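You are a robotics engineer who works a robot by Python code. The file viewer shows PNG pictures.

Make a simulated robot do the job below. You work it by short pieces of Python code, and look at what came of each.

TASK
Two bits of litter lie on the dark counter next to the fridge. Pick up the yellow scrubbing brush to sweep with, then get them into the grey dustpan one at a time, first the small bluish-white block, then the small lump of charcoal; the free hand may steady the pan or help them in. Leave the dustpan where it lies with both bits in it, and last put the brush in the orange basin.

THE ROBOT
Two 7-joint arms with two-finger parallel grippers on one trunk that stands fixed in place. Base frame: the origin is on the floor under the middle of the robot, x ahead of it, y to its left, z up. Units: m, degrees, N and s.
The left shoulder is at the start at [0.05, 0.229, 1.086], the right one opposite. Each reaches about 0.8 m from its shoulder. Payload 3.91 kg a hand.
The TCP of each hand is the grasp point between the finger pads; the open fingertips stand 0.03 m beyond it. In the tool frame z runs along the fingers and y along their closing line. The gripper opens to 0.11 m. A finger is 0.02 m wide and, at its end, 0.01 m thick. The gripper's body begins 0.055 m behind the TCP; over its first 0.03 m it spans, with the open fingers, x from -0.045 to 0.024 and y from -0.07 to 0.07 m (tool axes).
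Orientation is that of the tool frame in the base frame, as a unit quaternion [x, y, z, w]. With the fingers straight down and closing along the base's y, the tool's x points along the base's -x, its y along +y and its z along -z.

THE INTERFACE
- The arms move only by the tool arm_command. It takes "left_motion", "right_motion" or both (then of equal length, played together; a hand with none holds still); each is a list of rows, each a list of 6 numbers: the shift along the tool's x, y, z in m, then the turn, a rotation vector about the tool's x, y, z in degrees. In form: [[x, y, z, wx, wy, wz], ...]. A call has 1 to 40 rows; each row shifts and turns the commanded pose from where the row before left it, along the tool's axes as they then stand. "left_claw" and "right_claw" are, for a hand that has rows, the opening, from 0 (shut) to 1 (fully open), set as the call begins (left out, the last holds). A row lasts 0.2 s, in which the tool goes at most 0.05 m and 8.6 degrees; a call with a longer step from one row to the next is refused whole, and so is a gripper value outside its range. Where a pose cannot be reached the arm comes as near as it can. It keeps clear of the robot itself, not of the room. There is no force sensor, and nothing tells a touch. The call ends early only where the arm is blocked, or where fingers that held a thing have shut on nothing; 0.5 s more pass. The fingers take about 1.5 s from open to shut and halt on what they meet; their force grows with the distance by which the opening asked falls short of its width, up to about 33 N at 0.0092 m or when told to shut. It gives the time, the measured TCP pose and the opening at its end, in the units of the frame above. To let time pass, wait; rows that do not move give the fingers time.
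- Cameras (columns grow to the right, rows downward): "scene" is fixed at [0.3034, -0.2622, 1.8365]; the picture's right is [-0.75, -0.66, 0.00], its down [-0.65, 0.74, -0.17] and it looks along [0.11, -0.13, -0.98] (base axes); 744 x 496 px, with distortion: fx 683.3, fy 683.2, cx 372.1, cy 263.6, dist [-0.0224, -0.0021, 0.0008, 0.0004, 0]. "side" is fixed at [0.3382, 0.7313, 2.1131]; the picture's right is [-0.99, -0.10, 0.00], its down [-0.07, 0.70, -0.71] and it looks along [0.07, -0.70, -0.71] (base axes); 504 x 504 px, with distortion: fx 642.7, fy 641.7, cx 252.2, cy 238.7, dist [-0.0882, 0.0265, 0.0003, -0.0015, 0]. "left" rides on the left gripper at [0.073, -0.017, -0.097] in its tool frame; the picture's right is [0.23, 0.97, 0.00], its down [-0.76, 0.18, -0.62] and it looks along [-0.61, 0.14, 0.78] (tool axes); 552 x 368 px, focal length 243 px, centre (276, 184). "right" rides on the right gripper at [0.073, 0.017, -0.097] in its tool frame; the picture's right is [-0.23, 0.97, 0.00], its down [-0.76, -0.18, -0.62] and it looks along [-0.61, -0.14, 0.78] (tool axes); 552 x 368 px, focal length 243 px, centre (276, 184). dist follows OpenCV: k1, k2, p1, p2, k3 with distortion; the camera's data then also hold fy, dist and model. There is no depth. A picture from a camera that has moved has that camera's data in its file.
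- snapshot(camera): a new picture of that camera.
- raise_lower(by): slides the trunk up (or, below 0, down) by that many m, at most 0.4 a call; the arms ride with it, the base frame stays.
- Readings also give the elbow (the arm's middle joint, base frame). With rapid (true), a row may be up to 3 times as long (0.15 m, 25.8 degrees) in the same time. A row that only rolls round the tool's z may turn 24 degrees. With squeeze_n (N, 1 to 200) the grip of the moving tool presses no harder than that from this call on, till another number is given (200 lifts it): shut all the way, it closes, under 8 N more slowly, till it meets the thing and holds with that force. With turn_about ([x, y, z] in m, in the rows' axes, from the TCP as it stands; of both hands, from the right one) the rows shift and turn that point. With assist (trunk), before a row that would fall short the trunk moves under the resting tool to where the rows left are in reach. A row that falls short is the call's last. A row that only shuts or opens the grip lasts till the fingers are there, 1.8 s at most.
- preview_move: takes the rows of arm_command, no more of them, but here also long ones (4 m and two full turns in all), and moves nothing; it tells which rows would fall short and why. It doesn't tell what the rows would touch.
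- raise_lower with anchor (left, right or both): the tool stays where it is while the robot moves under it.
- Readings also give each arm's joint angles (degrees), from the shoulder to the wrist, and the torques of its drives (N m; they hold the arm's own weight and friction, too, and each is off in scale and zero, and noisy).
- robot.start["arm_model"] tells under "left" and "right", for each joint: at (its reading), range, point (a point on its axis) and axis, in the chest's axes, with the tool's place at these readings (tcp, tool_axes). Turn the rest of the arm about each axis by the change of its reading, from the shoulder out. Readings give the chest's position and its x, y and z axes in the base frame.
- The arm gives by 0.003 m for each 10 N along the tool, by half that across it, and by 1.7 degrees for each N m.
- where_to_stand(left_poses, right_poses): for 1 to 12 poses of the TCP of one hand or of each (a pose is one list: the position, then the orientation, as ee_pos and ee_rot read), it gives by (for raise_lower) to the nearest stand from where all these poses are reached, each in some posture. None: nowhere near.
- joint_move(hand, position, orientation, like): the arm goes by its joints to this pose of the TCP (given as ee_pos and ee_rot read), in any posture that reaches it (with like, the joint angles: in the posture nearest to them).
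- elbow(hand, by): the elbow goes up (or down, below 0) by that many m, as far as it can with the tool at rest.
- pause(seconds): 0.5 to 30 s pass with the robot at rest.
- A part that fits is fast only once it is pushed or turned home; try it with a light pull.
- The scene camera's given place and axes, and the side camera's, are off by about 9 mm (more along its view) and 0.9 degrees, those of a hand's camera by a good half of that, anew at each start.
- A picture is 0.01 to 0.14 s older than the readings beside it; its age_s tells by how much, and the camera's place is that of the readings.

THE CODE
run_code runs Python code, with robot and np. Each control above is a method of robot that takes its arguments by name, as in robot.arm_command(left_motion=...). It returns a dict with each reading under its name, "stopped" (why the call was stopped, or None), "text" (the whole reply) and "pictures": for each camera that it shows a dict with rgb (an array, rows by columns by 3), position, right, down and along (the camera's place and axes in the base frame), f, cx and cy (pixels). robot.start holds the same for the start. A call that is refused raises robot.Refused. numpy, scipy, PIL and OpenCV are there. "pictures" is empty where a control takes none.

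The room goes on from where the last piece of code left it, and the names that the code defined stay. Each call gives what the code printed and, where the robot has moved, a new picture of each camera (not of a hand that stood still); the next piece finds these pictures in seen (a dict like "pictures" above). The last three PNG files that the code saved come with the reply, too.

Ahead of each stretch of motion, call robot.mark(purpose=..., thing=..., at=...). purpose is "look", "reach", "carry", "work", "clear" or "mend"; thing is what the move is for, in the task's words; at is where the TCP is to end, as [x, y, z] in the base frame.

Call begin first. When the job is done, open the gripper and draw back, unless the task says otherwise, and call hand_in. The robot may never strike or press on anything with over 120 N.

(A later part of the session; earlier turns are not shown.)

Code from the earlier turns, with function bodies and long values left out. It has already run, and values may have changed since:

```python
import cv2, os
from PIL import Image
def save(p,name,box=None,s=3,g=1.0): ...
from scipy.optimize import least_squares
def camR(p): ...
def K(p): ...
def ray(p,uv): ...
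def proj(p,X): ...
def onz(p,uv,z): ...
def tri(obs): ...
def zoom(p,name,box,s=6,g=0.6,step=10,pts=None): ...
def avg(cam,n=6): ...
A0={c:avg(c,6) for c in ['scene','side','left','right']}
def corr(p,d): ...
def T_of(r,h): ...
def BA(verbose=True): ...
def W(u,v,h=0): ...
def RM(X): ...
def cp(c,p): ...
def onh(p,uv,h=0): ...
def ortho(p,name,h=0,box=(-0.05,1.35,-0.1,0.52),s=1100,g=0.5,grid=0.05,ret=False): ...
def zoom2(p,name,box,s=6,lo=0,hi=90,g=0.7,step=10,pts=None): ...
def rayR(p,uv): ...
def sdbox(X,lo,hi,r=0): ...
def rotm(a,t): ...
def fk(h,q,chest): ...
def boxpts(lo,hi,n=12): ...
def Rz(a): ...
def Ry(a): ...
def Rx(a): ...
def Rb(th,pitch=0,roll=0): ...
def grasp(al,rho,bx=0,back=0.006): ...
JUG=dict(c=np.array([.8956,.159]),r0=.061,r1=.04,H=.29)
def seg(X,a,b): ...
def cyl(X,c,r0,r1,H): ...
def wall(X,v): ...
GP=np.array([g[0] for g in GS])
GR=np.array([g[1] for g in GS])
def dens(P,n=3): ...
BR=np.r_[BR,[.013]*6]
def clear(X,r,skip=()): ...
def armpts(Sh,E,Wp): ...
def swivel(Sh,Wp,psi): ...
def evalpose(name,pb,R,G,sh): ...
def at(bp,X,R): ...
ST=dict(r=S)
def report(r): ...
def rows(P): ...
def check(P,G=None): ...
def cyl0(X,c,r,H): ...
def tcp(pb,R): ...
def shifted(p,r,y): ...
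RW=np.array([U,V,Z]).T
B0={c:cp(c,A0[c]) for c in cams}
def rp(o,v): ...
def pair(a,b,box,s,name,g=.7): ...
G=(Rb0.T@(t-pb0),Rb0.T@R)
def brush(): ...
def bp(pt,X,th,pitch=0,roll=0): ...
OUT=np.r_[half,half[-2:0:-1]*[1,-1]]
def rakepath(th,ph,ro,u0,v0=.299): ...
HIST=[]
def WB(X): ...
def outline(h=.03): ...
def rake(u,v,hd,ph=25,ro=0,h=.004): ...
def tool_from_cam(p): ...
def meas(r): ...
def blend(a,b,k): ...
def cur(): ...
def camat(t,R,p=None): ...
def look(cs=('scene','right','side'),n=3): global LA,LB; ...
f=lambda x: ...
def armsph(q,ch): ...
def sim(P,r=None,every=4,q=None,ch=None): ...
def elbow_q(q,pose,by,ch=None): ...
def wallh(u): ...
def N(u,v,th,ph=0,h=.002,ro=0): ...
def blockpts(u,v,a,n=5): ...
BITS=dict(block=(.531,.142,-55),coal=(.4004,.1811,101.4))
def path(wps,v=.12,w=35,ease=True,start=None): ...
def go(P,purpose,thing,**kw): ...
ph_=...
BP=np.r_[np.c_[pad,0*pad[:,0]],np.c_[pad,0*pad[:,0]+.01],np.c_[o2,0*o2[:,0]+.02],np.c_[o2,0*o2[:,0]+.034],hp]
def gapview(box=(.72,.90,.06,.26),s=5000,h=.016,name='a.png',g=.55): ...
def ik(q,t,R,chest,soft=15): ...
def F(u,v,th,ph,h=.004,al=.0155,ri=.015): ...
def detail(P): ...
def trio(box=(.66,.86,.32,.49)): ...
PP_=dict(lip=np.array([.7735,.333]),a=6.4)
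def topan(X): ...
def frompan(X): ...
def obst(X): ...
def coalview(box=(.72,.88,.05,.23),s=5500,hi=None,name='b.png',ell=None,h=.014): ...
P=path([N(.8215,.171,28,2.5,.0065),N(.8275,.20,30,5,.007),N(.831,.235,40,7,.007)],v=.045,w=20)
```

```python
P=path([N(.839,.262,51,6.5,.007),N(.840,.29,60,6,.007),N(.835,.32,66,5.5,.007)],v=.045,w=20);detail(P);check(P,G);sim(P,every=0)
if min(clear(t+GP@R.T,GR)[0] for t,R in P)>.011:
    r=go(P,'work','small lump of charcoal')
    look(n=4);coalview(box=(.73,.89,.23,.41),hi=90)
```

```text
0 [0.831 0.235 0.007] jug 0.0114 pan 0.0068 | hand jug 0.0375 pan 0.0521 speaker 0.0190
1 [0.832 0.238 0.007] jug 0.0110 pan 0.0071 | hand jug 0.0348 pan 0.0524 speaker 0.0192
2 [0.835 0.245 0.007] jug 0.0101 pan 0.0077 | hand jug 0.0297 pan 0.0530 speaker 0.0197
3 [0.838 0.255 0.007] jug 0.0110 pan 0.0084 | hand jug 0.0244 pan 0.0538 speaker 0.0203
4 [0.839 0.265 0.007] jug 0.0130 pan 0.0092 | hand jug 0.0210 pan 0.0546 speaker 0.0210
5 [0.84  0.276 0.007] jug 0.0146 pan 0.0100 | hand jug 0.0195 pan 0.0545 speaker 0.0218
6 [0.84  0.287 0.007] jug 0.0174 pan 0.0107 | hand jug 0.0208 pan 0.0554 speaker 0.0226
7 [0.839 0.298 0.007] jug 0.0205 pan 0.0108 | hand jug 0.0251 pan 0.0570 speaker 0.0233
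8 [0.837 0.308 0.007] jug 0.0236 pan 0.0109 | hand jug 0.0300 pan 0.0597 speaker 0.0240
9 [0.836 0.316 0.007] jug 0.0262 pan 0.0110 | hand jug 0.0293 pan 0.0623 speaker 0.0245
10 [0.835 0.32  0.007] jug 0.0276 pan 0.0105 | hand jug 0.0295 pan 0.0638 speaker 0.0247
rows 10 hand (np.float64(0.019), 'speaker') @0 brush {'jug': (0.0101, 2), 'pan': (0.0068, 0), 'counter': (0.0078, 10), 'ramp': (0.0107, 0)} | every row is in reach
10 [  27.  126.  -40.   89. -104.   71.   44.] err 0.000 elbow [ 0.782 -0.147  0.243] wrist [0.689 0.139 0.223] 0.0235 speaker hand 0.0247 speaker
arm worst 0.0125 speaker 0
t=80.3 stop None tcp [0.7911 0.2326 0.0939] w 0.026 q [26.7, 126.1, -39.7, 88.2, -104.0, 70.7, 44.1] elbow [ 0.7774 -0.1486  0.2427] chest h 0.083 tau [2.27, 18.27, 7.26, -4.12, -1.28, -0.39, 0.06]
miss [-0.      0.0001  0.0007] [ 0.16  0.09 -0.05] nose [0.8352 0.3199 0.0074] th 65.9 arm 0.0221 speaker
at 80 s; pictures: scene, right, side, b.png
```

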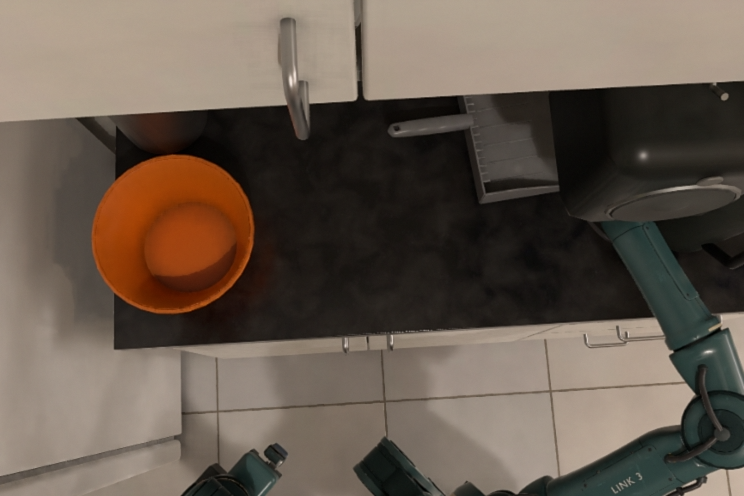

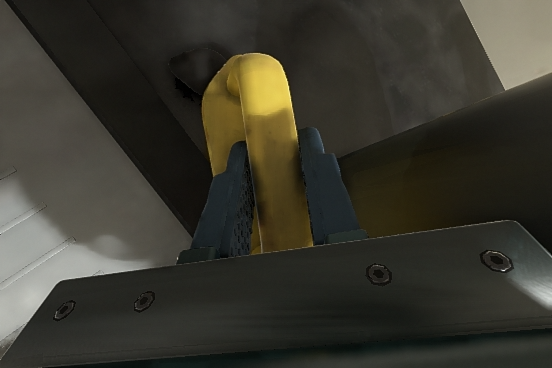

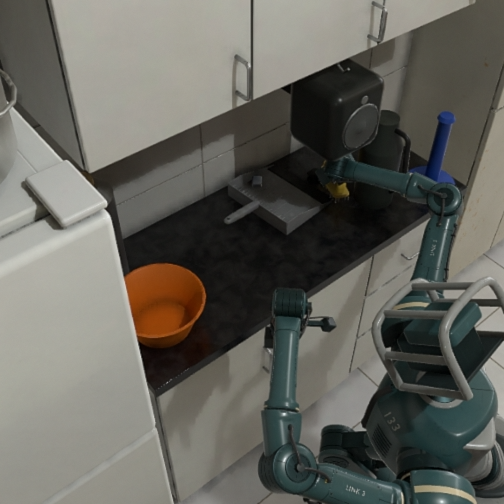

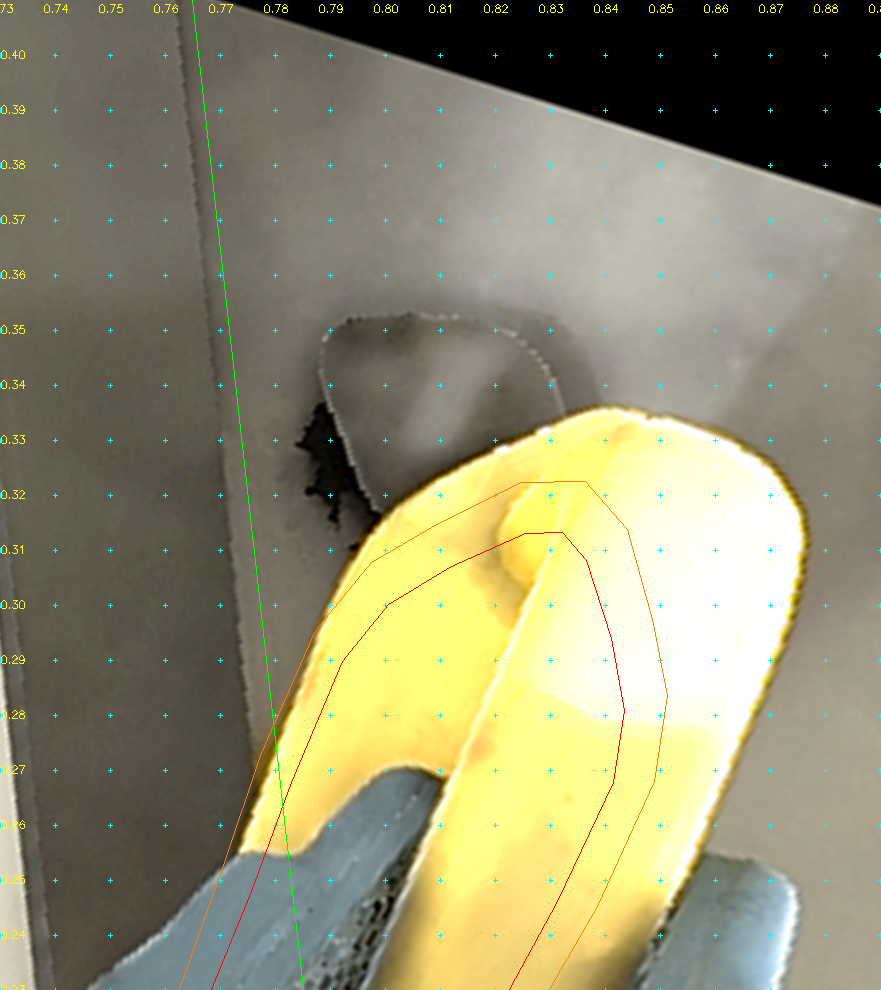

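```python
BITS['coal']=(.8115,.331,136)
P2=path([N(.858,.300,58,5,.006),N(.886,.333,54,4,.006),N(.908,.376,57,3,.006)],v=.08)
P3=path([N(.875,.398,68,2,.006),N(.838,.412,81,1,.006)],start=P2[-1],v=.06)
P3=path([N(.875,.398,68,2,.006),N(.838,.412,81,1,.006),N(.827,.413,83,.5,.0125),N(.815,.414,85,0,.018)],start=P2[-1],v=[.07,.06,.04,.04])
P=P2+P3[1:];detail(P);check(P,G);sim(P,every=0);del BITS['coal']
```

```text
0 [0.835 0.32  0.007] jug 0.0276 pan 0.0107 coal -0.0041 | hand jug 0.0296 pan 0.0640 speaker 0.0246
1 [0.843 0.312 0.007] jug 0.0226 pan 0.0108 coal 0.0030 | hand jug 0.0278 pan 0.0615 speaker 0.0256
2 [0.856 0.301 0.006] jug 0.0136 pan 0.0116 coal 0.0140 | hand jug 0.0190 pan 0.0599 speaker 0.0275
3 [0.868 0.304 0.006] jug 0.0110 pan 0.0120 coal 0.0141 | hand jug 0.0175 pan 0.0646 speaker 0.0292
4 [0.878 0.318 0.006] jug 0.0154 pan 0.0121 coal 0.0082 | hand jug 0.0188 pan 0.0748 speaker 0.0305
5 [0.886 0.333 0.006] jug 0.0201 pan 0.0128 coal 0.0046 | hand jug 0.0194 pan 0.0860 speaker 0.0317
6 [0.894 0.346 0.006] jug 0.0219 pan 0.0193 coal 0.0037 | hand jug 0.0201 pan 0.0895 speaker 0.0330
7 [0.901 0.36  0.006] jug 0.0236 pan 0.0319 coal 0.0033 | hand jug 0.0224 pan 0.0912 speaker 0.0343
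8 [0.906 0.371 0.006] jug 0.0261 pan 0.0424 coal 0.0037 | hand jug 0.0251 pan 0.0926 speaker 0.0353
9 [0.908 0.376 0.006] jug 0.0276 pan 0.0475 coal 0.0038 | hand jug 0.0266 pan 0.0935 speaker 0.0358
10 [0.901 0.381 0.006] jug 0.0306 pan 0.0473 coal -0.0012 | hand jug 0.0292 pan 0.0928 speaker 0.0367
11 [0.886 0.392 0.006] jug 0.0362 pan 0.0473 coal -0.0106 | hand jug 0.0327 pan 0.0913 speaker 0.0386
12 [0.867 0.402 0.006] jug 0.0417 pan 0.0469 coal -0.0119 | hand jug 0.0337 pan 0.0893 speaker 0.0408
13 [0.846 0.41  0.006] jug 0.0462 pan 0.0470 coal -0.0120 | hand jug 0.0313 pan 0.0871 speaker 0.0432
14 [0.834 0.412 0.007] jug 0.0492 pan 0.0455 coal -0.0091 | hand jug 0.0320 pan 0.0868 speaker 0.0433
15 [0.825 0.413 0.013] pan 0.0444 coal -0.0039 | hand jug 0.0343 pan 0.0906 speaker 0.0391
16 [0.818 0.414 0.017] pan 0.0438 coal -0.0013 | hand jug 0.0364 pan 0.0926 speaker 0.0371
17 [0.815 0.414 0.018] pan 0.0436 coal -0.0033 | hand jug 0.0375 pan 0.0932 speaker 0.0363
rows 17 hand (np.float64(0.0175), 'jug') @3 brush {'jug': (0.011, 3), 'pan': (0.0107, 0), 'counter': (0.0059, 13), 'coal': (-0.012, 13), 'ramp': (0.0129, 0)} | every row is in reach
17 [  28.  118.  -40.   75. -104.   52.   22.] err 0.000 elbow [ 0.786 -0.121  0.208] wrist [0.734 0.175 0.212] 0.0383 speaker hand 0.0356 coal
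arm worst 0.0232 speaker 0
at 80 s; pictures: scene, side
```

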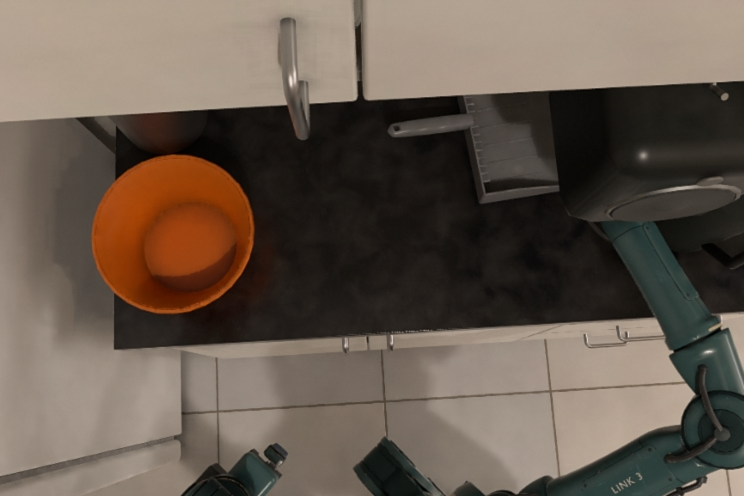

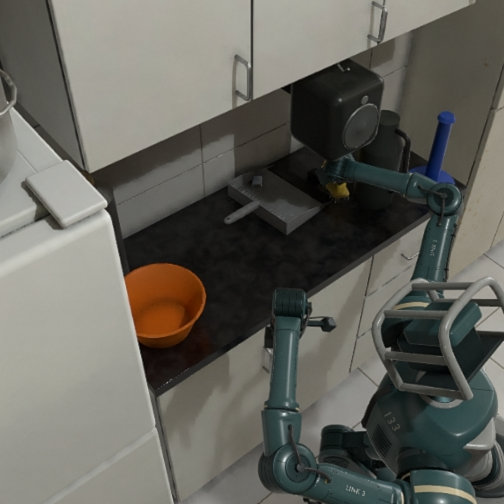

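```python
P3=path([N(.878,.397,67,2,.006),N(.846,.410,79,1,.006),N(.834,.412,82,.5,.012),N(.820,.413,84,0,.018)],start=P2[-1],v=[.07,.06,.04,.04])
r=go(P2+P3[1:],'work','small lump of charcoal')
def trio2(box):
    look(n=4);coalview(box=box,hi=90,s=4500,h=.016)
    ortho(LB['scene'],'a.png',h=0,box=(.40,.72,.16,.38),s=3000,grid=.02)
    zoom(LB['side'],'c.png',(215,140,365,240),s=7.5,g=.5)
trio2((.68,.88,.25,.45))
```

```text
t=84.0 stop None tcp [0.8048 0.3086 0.095 ] w 0.026 q [27.2, 118.2, -39.2, 74.0, -103.9, 52.4, 22.7] elbow [ 0.786  -0.1203  0.2074] chest h 0.083 tau [3.06, 19.85, 7.8, -4.28, -0.75, -0.98, 0.0]
miss [0.0006 0.0001 0.0004] [-0.32  0.12  0.01] nose [0.82  0.413 0.018] th 84.1 arm 0.0367 speaker
at 84 s; pictures: scene, right, side, b.png, a.png, c.png
```

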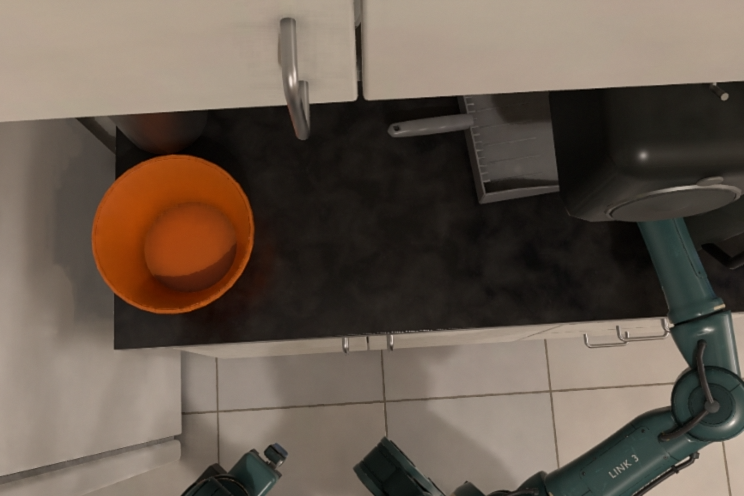

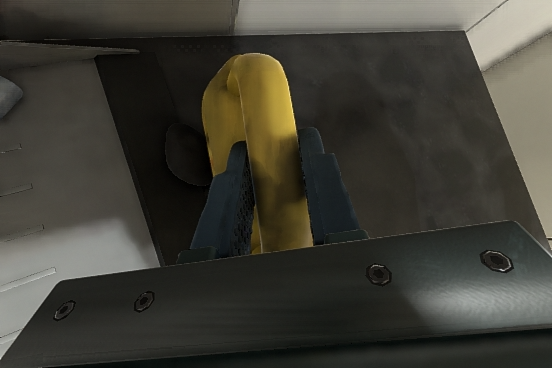

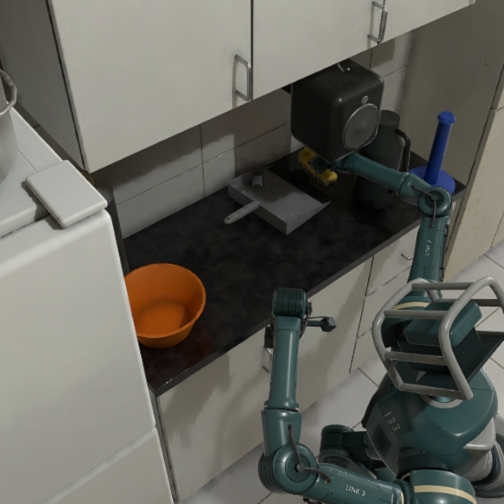

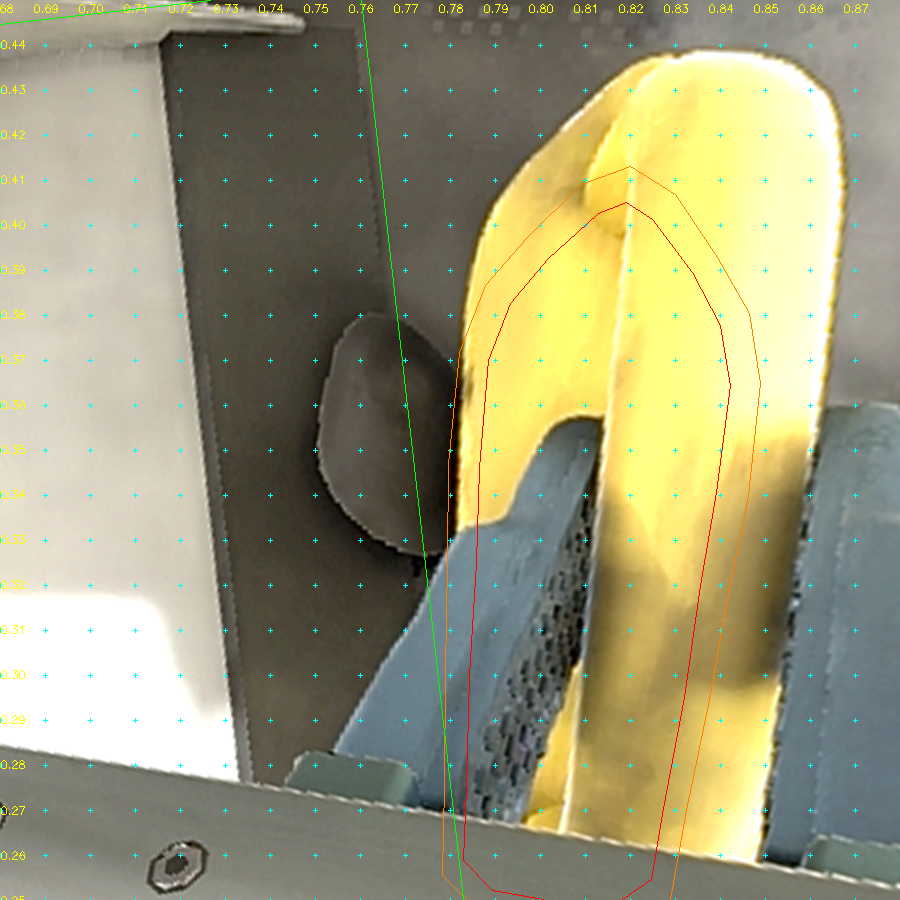

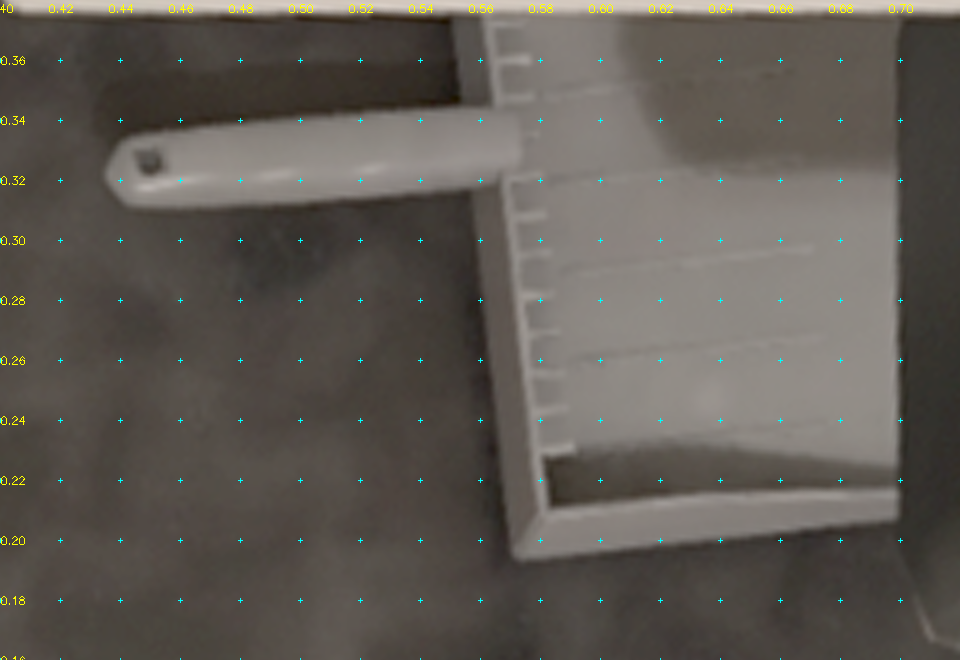

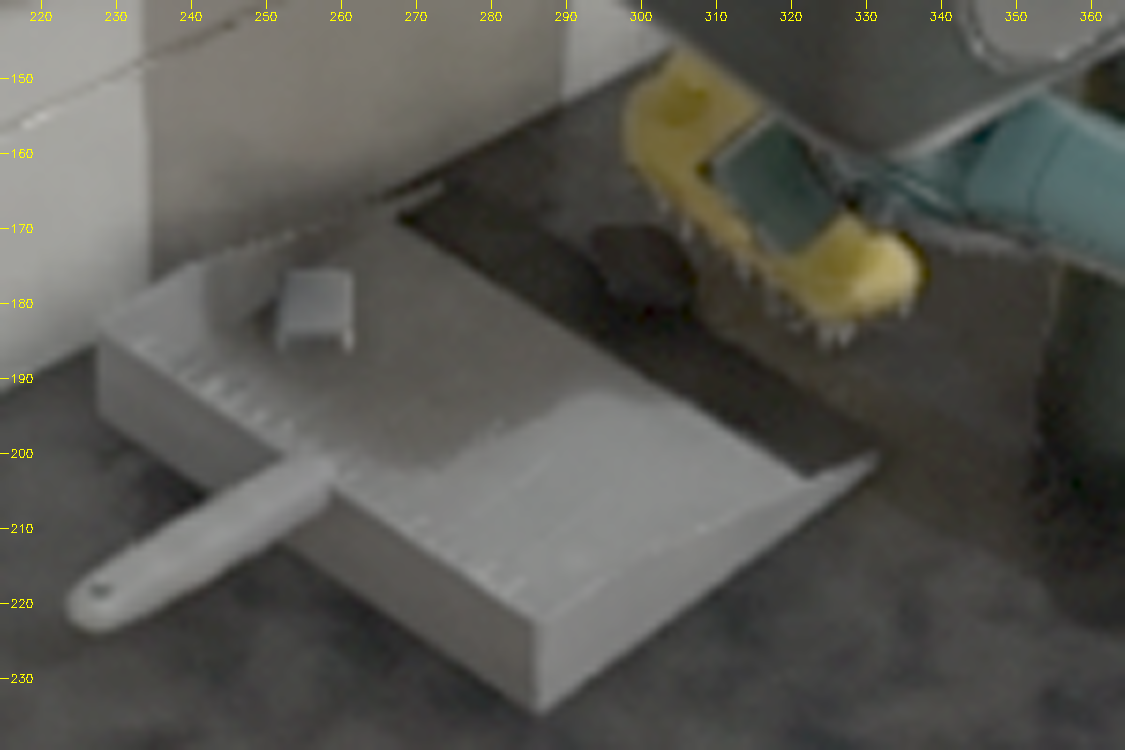

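```python
P=path([N(.773,.411,92,0,.0225),N(.74,.406,96,0,.017),N(.69,.398,97,0,.012)],v=.055);check(P,G);sim(P,every=0)
Pa=path([N(.773,.411,92,0,.0225),N(.757,.409,94,0,.02)],v=.055)
r=go(Pa,'work','small lump of charcoal')
ref=LA['scene']['rgb'][105:205,385:530].astype(np.float32).mean(2)
now=avg('scene',2)['rgb'].astype(np.float32).mean(2)
m=cv2.matchTemplate(now[100:160,360:470],ref[5:40,0:60],cv2.TM_CCOEFF_NORMED);sh=np.array(cv2.minMaxLoc(m)[3])-[25,10];print('pan handle shift px',sh)
if np.abs(sh).max()<=1 and not r['stopped']:
    r=go(path([N(.735,.406,96,0,.016),N(.69,.398,97,0,.012)],v=.06),'work','small lump of charcoal')
trio2((.58,.82,.25,.47))
```

```text
rows 12 hand (np.float64(0.0318), 'speaker') @4 brush {'counter': (0.012, 12), 'ramp': (0.0052, 10), 'pan': (0.0257, 12), 'block': (0.0278, 12)} | every row is in reach
12 [  28.  120.  -36.   90. -107.   52.   27.] err 0.000 elbow [ 0.785 -0.126  0.217] wrist [0.661 0.148 0.206] 0.0435 speaker hand 0.0423 speaker
arm worst 0.0338 speaker 4
t=85.7 stop None tcp [0.7598 0.3038 0.0965] w 0.026 q [30.7, 119.4, -39.9, 80.8, -101.8, 49.3, 18.0] elbow [ 0.79   -0.131   0.2119] chest h 0.083 tau [3.16, 18.49, 7.87, -3.97, -0.66, -1.02, -0.02]
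miss [-0.      0.0007 -0.0005] [-0.07 -0.08  0.06] nose [0.7569 0.4094 0.0197] th 94.1 arm 0.0354 speaker
pan handle shift px [0 0]
t=87.6 stop None tcp [0.698  0.2925 0.0891] w 0.026 q [27.3, 119.5, -34.9, 89.5, -106.6, 52.1, 26.9] elbow [ 0.7821 -0.1254  0.2172] chest h 0.083 tau [3.18, 18.29, 8.29, -4.13, -0.79, -0.7, -0.05]
miss [-0.0006 -0.0002  0.0005] [ 0.03  0.23 -0.03] nose [0.6898 0.3977 0.0121] th 96.9 arm 0.0421 speaker
at 88 s; pictures: scene, right, side, b.png, a.png, c.png
```

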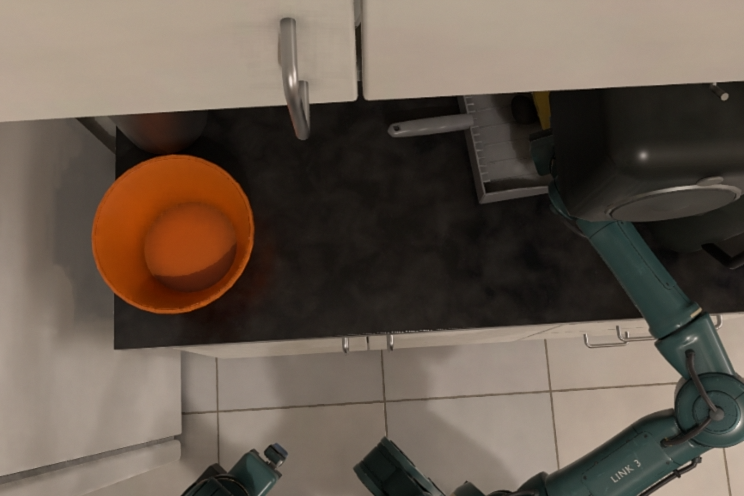

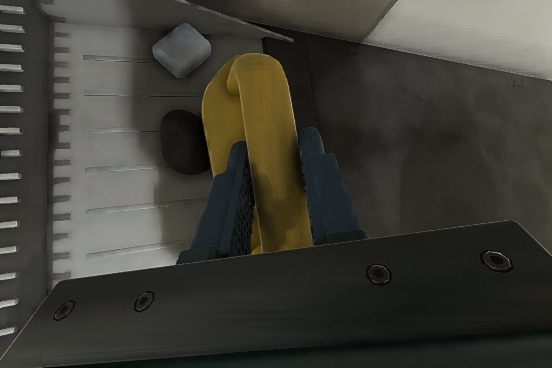

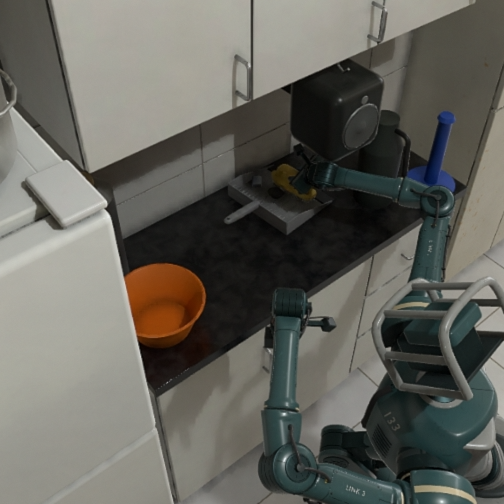

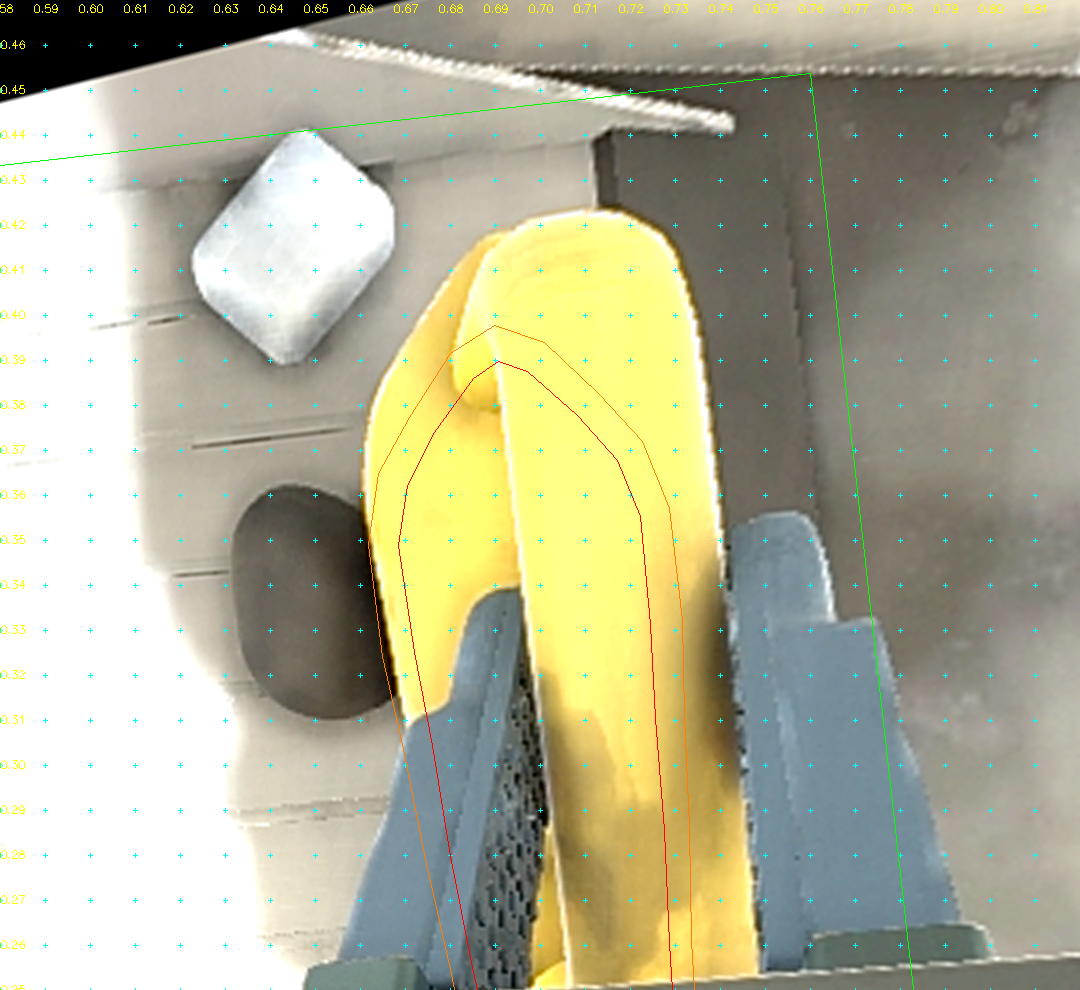

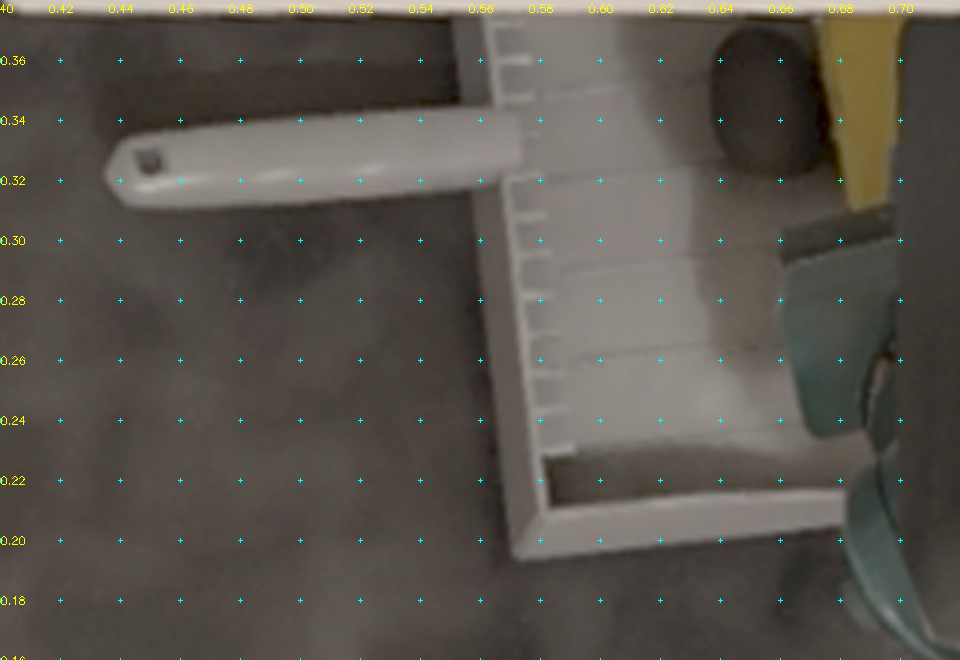

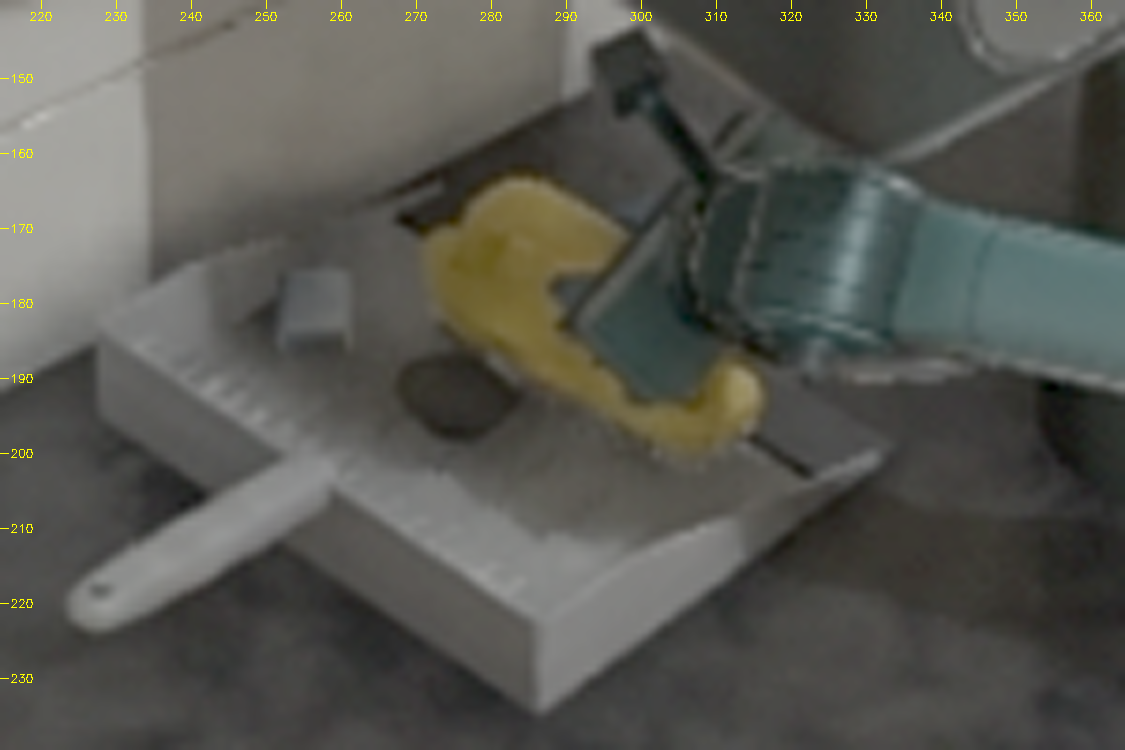

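```python
BITS['block']=(.645,.412,50);BITS['coal']=(.650,.336,100)
e=topan(np.array([[.6915,.398,0]]))[0];print(e)
Pa=path([N(.6915,.398,97,0,.0045)],v=.02)
P=Pa+path([N(e[0]+.003,e[1],90.6,0,.0045)],start=Pa[-1],v=.03)[1:];check(P,G);sim(P,every=0)
r=go(P,'mend','grey dustpan')
trio2((.58,.85,.25,.47))
pair(A0['scene'],LA['scene'],(380,85,570,215),3.8,'a.png',g=.55)
```

```text
[0.7268 0.3972 0.    ]
rows 11 hand (np.float64(0.0345), 'coal') @4 brush {'pan': (0.0213, 11), 'counter': (0.0045, 10), 'block': (0.0275, 4), 'coal': (0.0018, 4), 'ramp': (-0.003, 6)} | every row is in reach
11 [  27.  120.  -38.   88. -109.   53.   32.] err 0.000 elbow [ 0.784 -0.126  0.219] wrist [0.673 0.152 0.198] 0.048 speaker hand 0.0452 ramp
arm worst 0.0431 speaker 0
t=90.1 stop None tcp [0.7258 0.2914 0.0823] w 0.026 q [27.5, 120.2, -38.0, 88.5, -108.9, 52.8, 31.9] elbow [ 0.7847 -0.1264  0.2173] chest h 0.083 tau [2.73, 18.08, 5.85, -3.78, -0.68, 0.18, -0.06]
miss [-0.0008 -0.0004  0.0018] [-0.17 -0.48  0.21] nose [0.7288 0.3973 0.0059] th 90.9 arm 0.0472 speaker
at 90 s; pictures: scene, right, side, b.png, c.png, a.png
```

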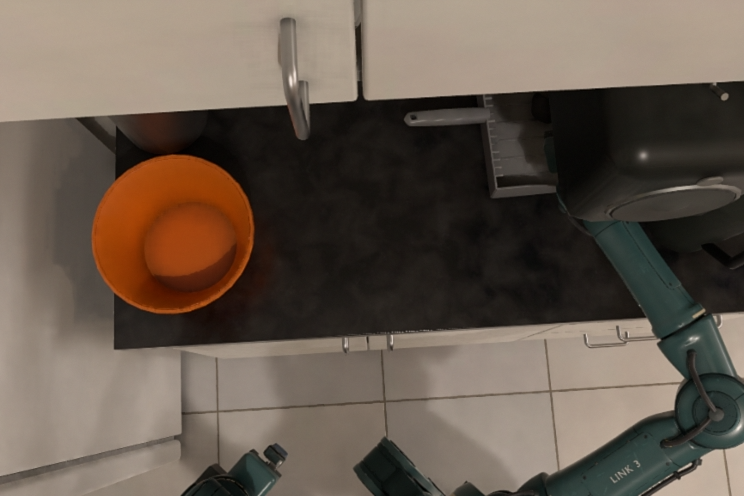

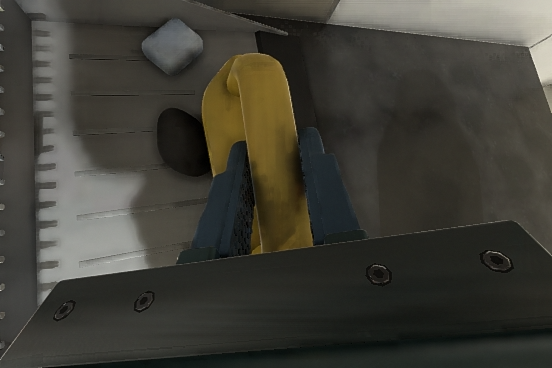

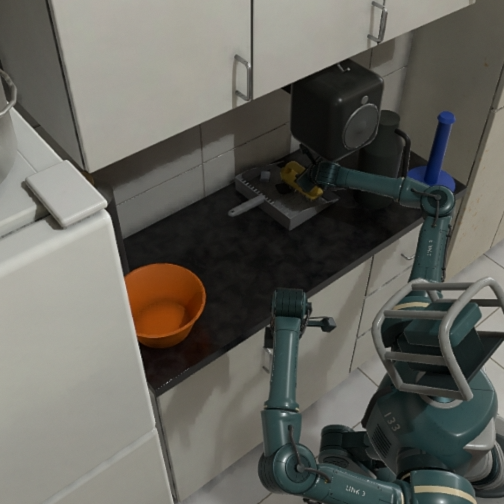

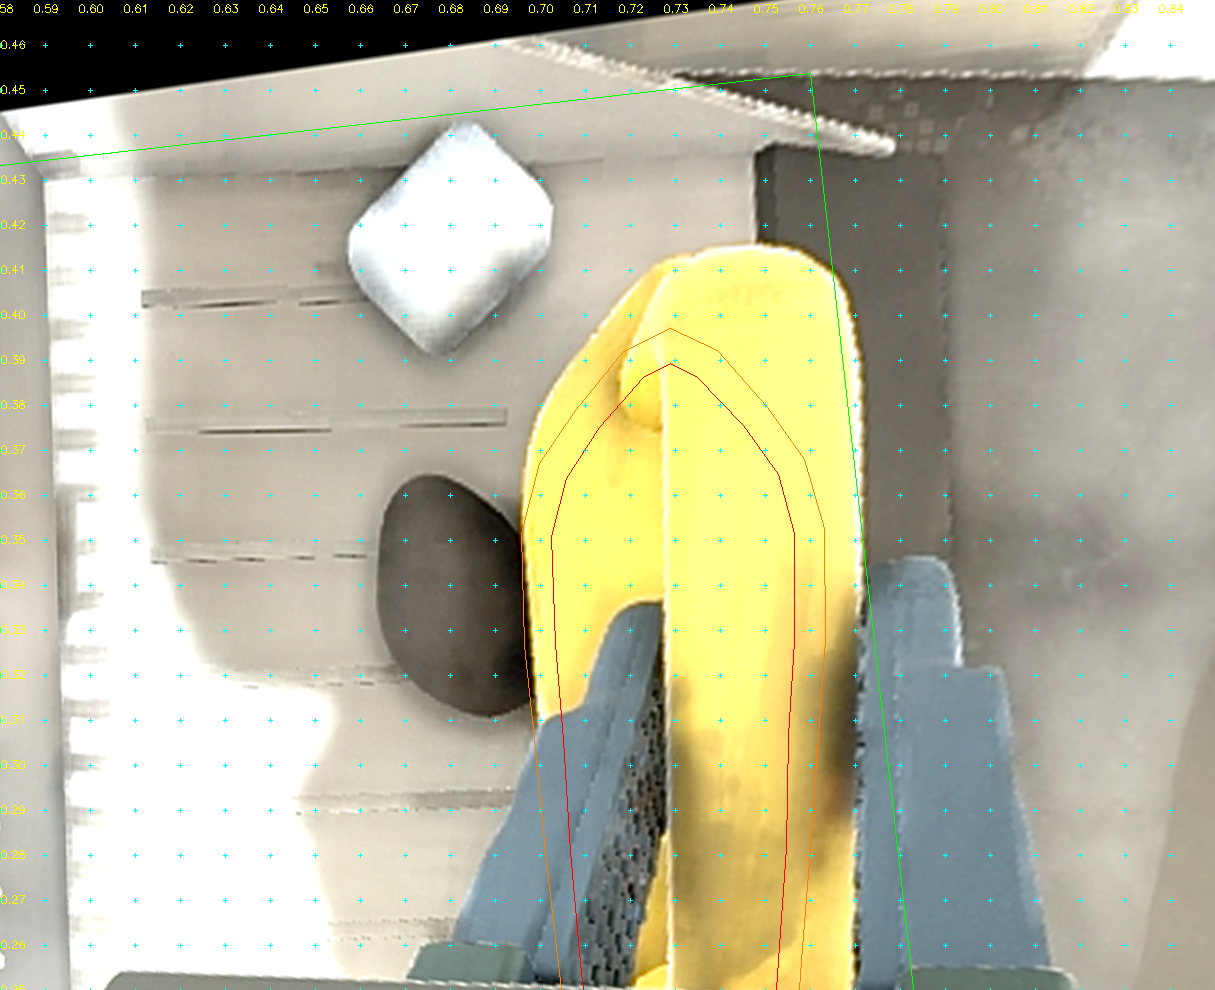

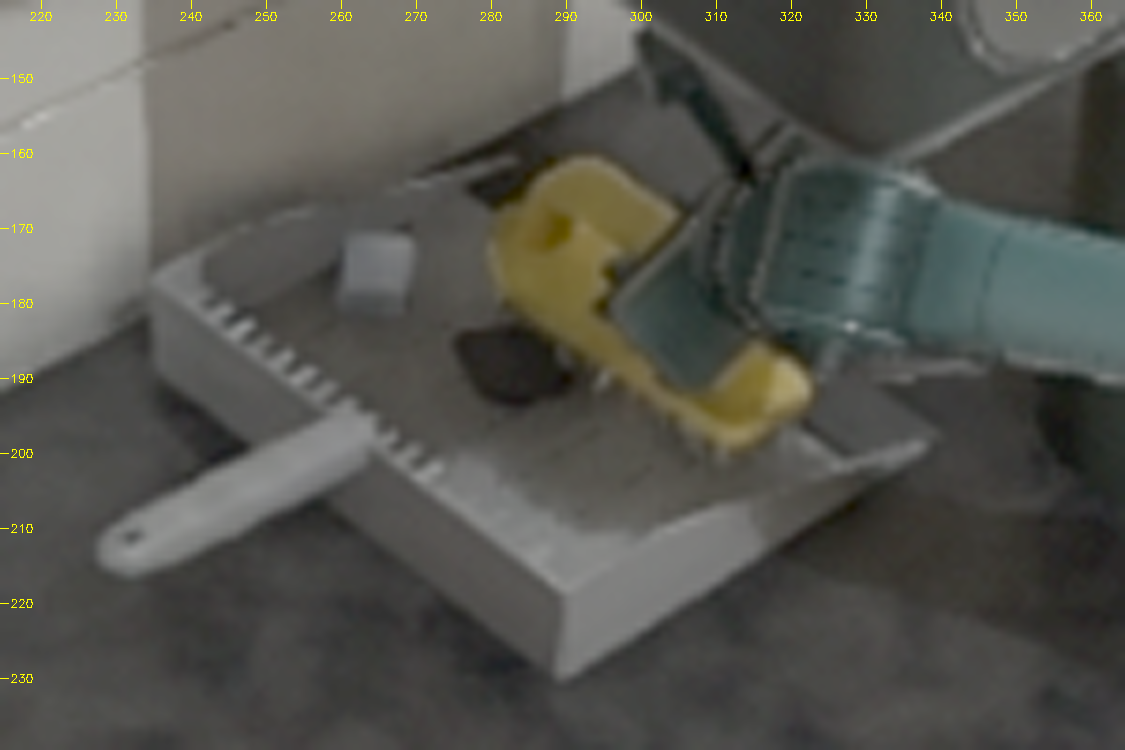

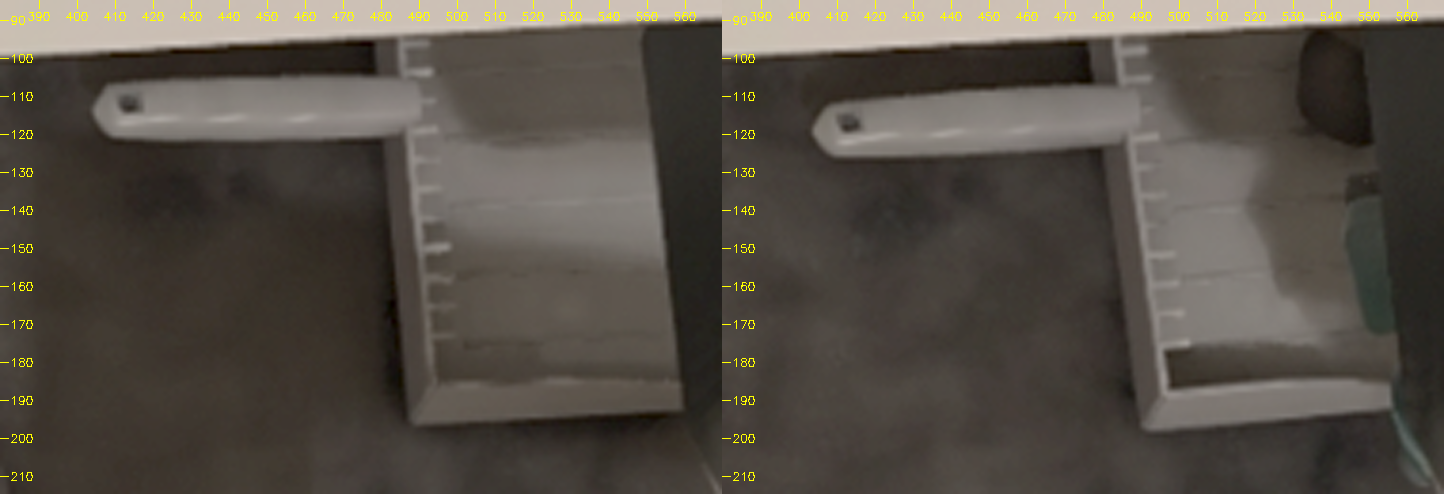

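```python
PP_.update(lip=np.array([.799,.326]),a=1.9);BITS['block']=(.68,.413,50);BITS['coal']=(.683,.338,105)
rim=[('scene',uv) for uv in [(91.5,240),(254,228),(178,153),(170,313.5),(114,293),(115,180),(230,174),(232,287)]]+[('side',uv) for uv in [(163,262),(205.5,295),(125,276),(190,269),(150,337),(180,331),(200,312)]]
t_,R_=T_of(HIST[0][0],'right');hc=camat(RM(t_),RW.T@R_,HIST[0][1]['right'])
obs=[(B0[c],uv) for c,uv in rim]+[(hc,uv) for uv in[(194,3),(179,52),(155,90),(123,120),(60,152),(5,167)]]
s=least_squares(lambda x:[np.linalg.norm(onh(p,uv,x[2])[:2]-x[:2])-x[3] for p,uv in obs],[.12,.15,.1,.11]);print('basin rim',s.x,s.fun);BAS=s.x
print('inner rim',[np.linalg.norm(onh(hc,uv,BAS[2]-.004)[:2]-BAS[:2]).round(4) for uv in[(181,3),(167,46),(146,80),(115,110)]],'floor',[np.linalg.norm(onh(hc,uv,.004)[:2]-BAS[:2]).round(4) for uv in[(135,3),(135,35),(122,62),(100,82)]])
def bas(X): return seg(np.c_[np.linalg.norm(X[:,:2]-BAS[:2],axis=1),X[:,2]],[.0745,.002],[.1115,.1])-.003
def place(th,ph,ro,cl=.003):
    R=Rb(th,ph,ro)
    def f(x):
        X=x+BP@R.T;rr=np.linalg.norm(X[:,:2]-BAS[:2],axis=1);d=(np.interp(X[:,2],[.002,.1,.2],[.0713,.1083,.146])-rr)*.935-BR
        return np.r_[np.minimum(d-cl,0)*30,np.minimum(X[:,2]-.008,0)*30,x[2]]
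    return least_squares(f,[.12,.152,.03]).x,R
for th in(160,175):
  for ph,ro in[(0,0),(5,-5),(8,-8)]:
    pb,R=place(th,ph,ro);t,Rt=tcp(pb,R);q,e=ik([-40,140,50,80,-80,50,0],t,Rt,ST['r']['chest position'])
    print(th,ph,ro,pb,'hand %.4f'%(bas(t+GP@Rt.T)-GR).min(),q.round(),round(e,4))
```

```text
basin rim [0.1194 0.1509 0.1021 0.115 ] [-0.0014  0.0005  0.0015 -0.0003  0.     -0.      0.0006  0.0021  0.0017 -0.0005 -0.0022  0.0021  0.0015  0.0012 -0.0025  0.0006  0.0004 -0.0001 -0.0009
 -0.0022 -0.0023]
inner rim [np.float64(0.1092), np.float64(0.1086), np.float64(0.1081), np.float64(0.1076)] floor [np.float64(0.073), np.float64(0.0719), np.float64(0.0694), np.float64(0.0681)]
160 0 0 [0.1242 0.1492 0.0291] hand 0.0112 [-47. 142.  50.  88. -96.  43.  20.] 0.0
160 5 -5 [0.1264 0.1449 0.0315] hand 0.0246 [-49. 144.  54.  81. -83.  48.  10.] 0.0
160 8 -8 [0.1275 0.1417 0.0324] hand 0.0317 [-50. 145.  56.  76. -77.  52.   5.] 0.0
175 0 0 [0.1245 0.1505 0.0291] hand 0.0112 [-50. 137.  55.  85. -79.  38. -10.] 0.0
175 5 -5 [0.1277 0.1469 0.0315] hand 0.0246 [-53. 140.  59.  77. -70.  47. -17.] 0.0
175 8 -8 [0.1296 0.1441 0.0324] hand 0.0317 [-54. 142.  60.  72. -66.  52. -20.] 0.0
at 90 s; pictures: none, as the robot has not moved
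```

```python
pbF,RF=place(168,2,-2,.002);print(pbF)
def Bc(u,v,h,th,ph=0,ro=0): return tcp(np.array([u,v,h]),Rb(th,ph,ro))
wp=[N(.733,.396,90.6,0,.02),N(.775,.365,88,0,.03),N(.78,.28,86,0,.03),N(.755,.19,86,0,.032),N(.66,.16,95,0,.037),Bc(.52,.06,.06,118),Bc(.37,.09,.118,145,0),Bc(.24,.128,.128,162,0,0),Bc(pbF[0]+.012,pbF[1]-.002,.122,168,0,0),Bc(pbF[0],pbF[1],.065,168,2,-2)]
vv=[.05,.1,.13,.13,.15,.17,.17,.17,.14,.09]
P=path(wp,v=vv);check(P,G);q=sim(P,every=3)
```

```text
[0.1256 0.1485 0.0274]
rows 36 hand (np.float64(0.0243), 'speaker') @5 brush {'pan': (0.0111, 7), 'counter': (0.0049, 0), 'block': (0.0297, 0), 'coal': (-0.0008, 0), 'ramp': (-0.0022, 0), 'jug': (0.0249, 9), 'basin': (0.0165, 36)} | every row is in reach
0 [  27.  120.  -38.   88. -109.   53.   32.] err 0.000 elbow [ 0.784 -0.127  0.219] wrist [0.673 0.151 0.198] 0.0478 speaker hand 0.0323 coal
3 [  28.  122.  -37.   87. -106.   54.   29.] err 0.000 elbow [ 0.785 -0.133  0.224] wrist [0.68  0.148 0.217] 0.0332 speaker hand 0.0313 speaker
6 [  37.  130.  -47.   96. -105.   53.   32.] err 0.000 elbow [ 0.8   -0.183  0.242] wrist [0.705 0.102 0.224] 0.0252 speaker hand 0.0243 speaker
9 [  54.  138.  -54.  113. -109.   61.   35.] err 0.000 elbow [ 0.828 -0.251  0.224] wrist [0.702 0.022 0.224] 0.044 speaker hand 0.0279 jug
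12 [  74.  140.  -54.  129. -111.   79.   34.] err 0.000 elbow [ 0.854 -0.284  0.158] wrist [ 0.678 -0.05   0.226] 0.0983 speaker hand 0.0307 speaker
15 [  79.  132.  -46.  139. -107.   90.   36.] err 0.000 elbow [ 0.857 -0.247  0.135] wrist [ 0.619 -0.09   0.231] 0.1322 speaker hand 0.0456 speaker
18 [  72.  116.  -31.  141. -102.   94.   38.] err 0.000 elbow [ 0.835 -0.167  0.139] wrist [ 0.561 -0.104  0.245] 0.1426 counter hand 0.0784 speaker
21 [  71.   84.  -19.  134. -108.  112.   28.] err 0.000 elbow [ 0.739 -0.035  0.088] wrist [ 0.511 -0.092  0.275] 0.0246 counter hand 0.1137 speaker
24 [  91.   69.  -39.  120. -110.  105.   15.] err 0.000 elbow [0.669 0.005 0.1  ] wrist [ 0.461 -0.047  0.312] 0.0329 counter hand 0.1374 speaker
27 [  92.   56.  -44.  103. -113.   95.    1.] err 0.000 elbow [0.6   0.023 0.104] wrist [0.393 0.009 0.321] 0.0351 counter hand 0.0773 basin
30 [  94.   43.  -49.   87. -117.   88.   -8.] err 0.000 elbow [0.526 0.025 0.111] wrist [0.31  0.044 0.319] 0.042 counter hand 0.0865 basin
33 [  93.   36.  -51.   78. -119.   84.  -11.] err 0.000 elbow [0.493 0.02  0.111] wrist [0.268 0.061 0.306] 0.0406 counter hand 0.0893 basin
36 [  89.   38.  -52.   80. -119.   81.   -9.] err 0.000 elbow [0.497 0.022 0.089] wrist [0.258 0.066 0.266] 0.0182 counter hand 0.0503 basin
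arm worst 0.0182 counter 36
at 90 s; pictures: scene, side
```

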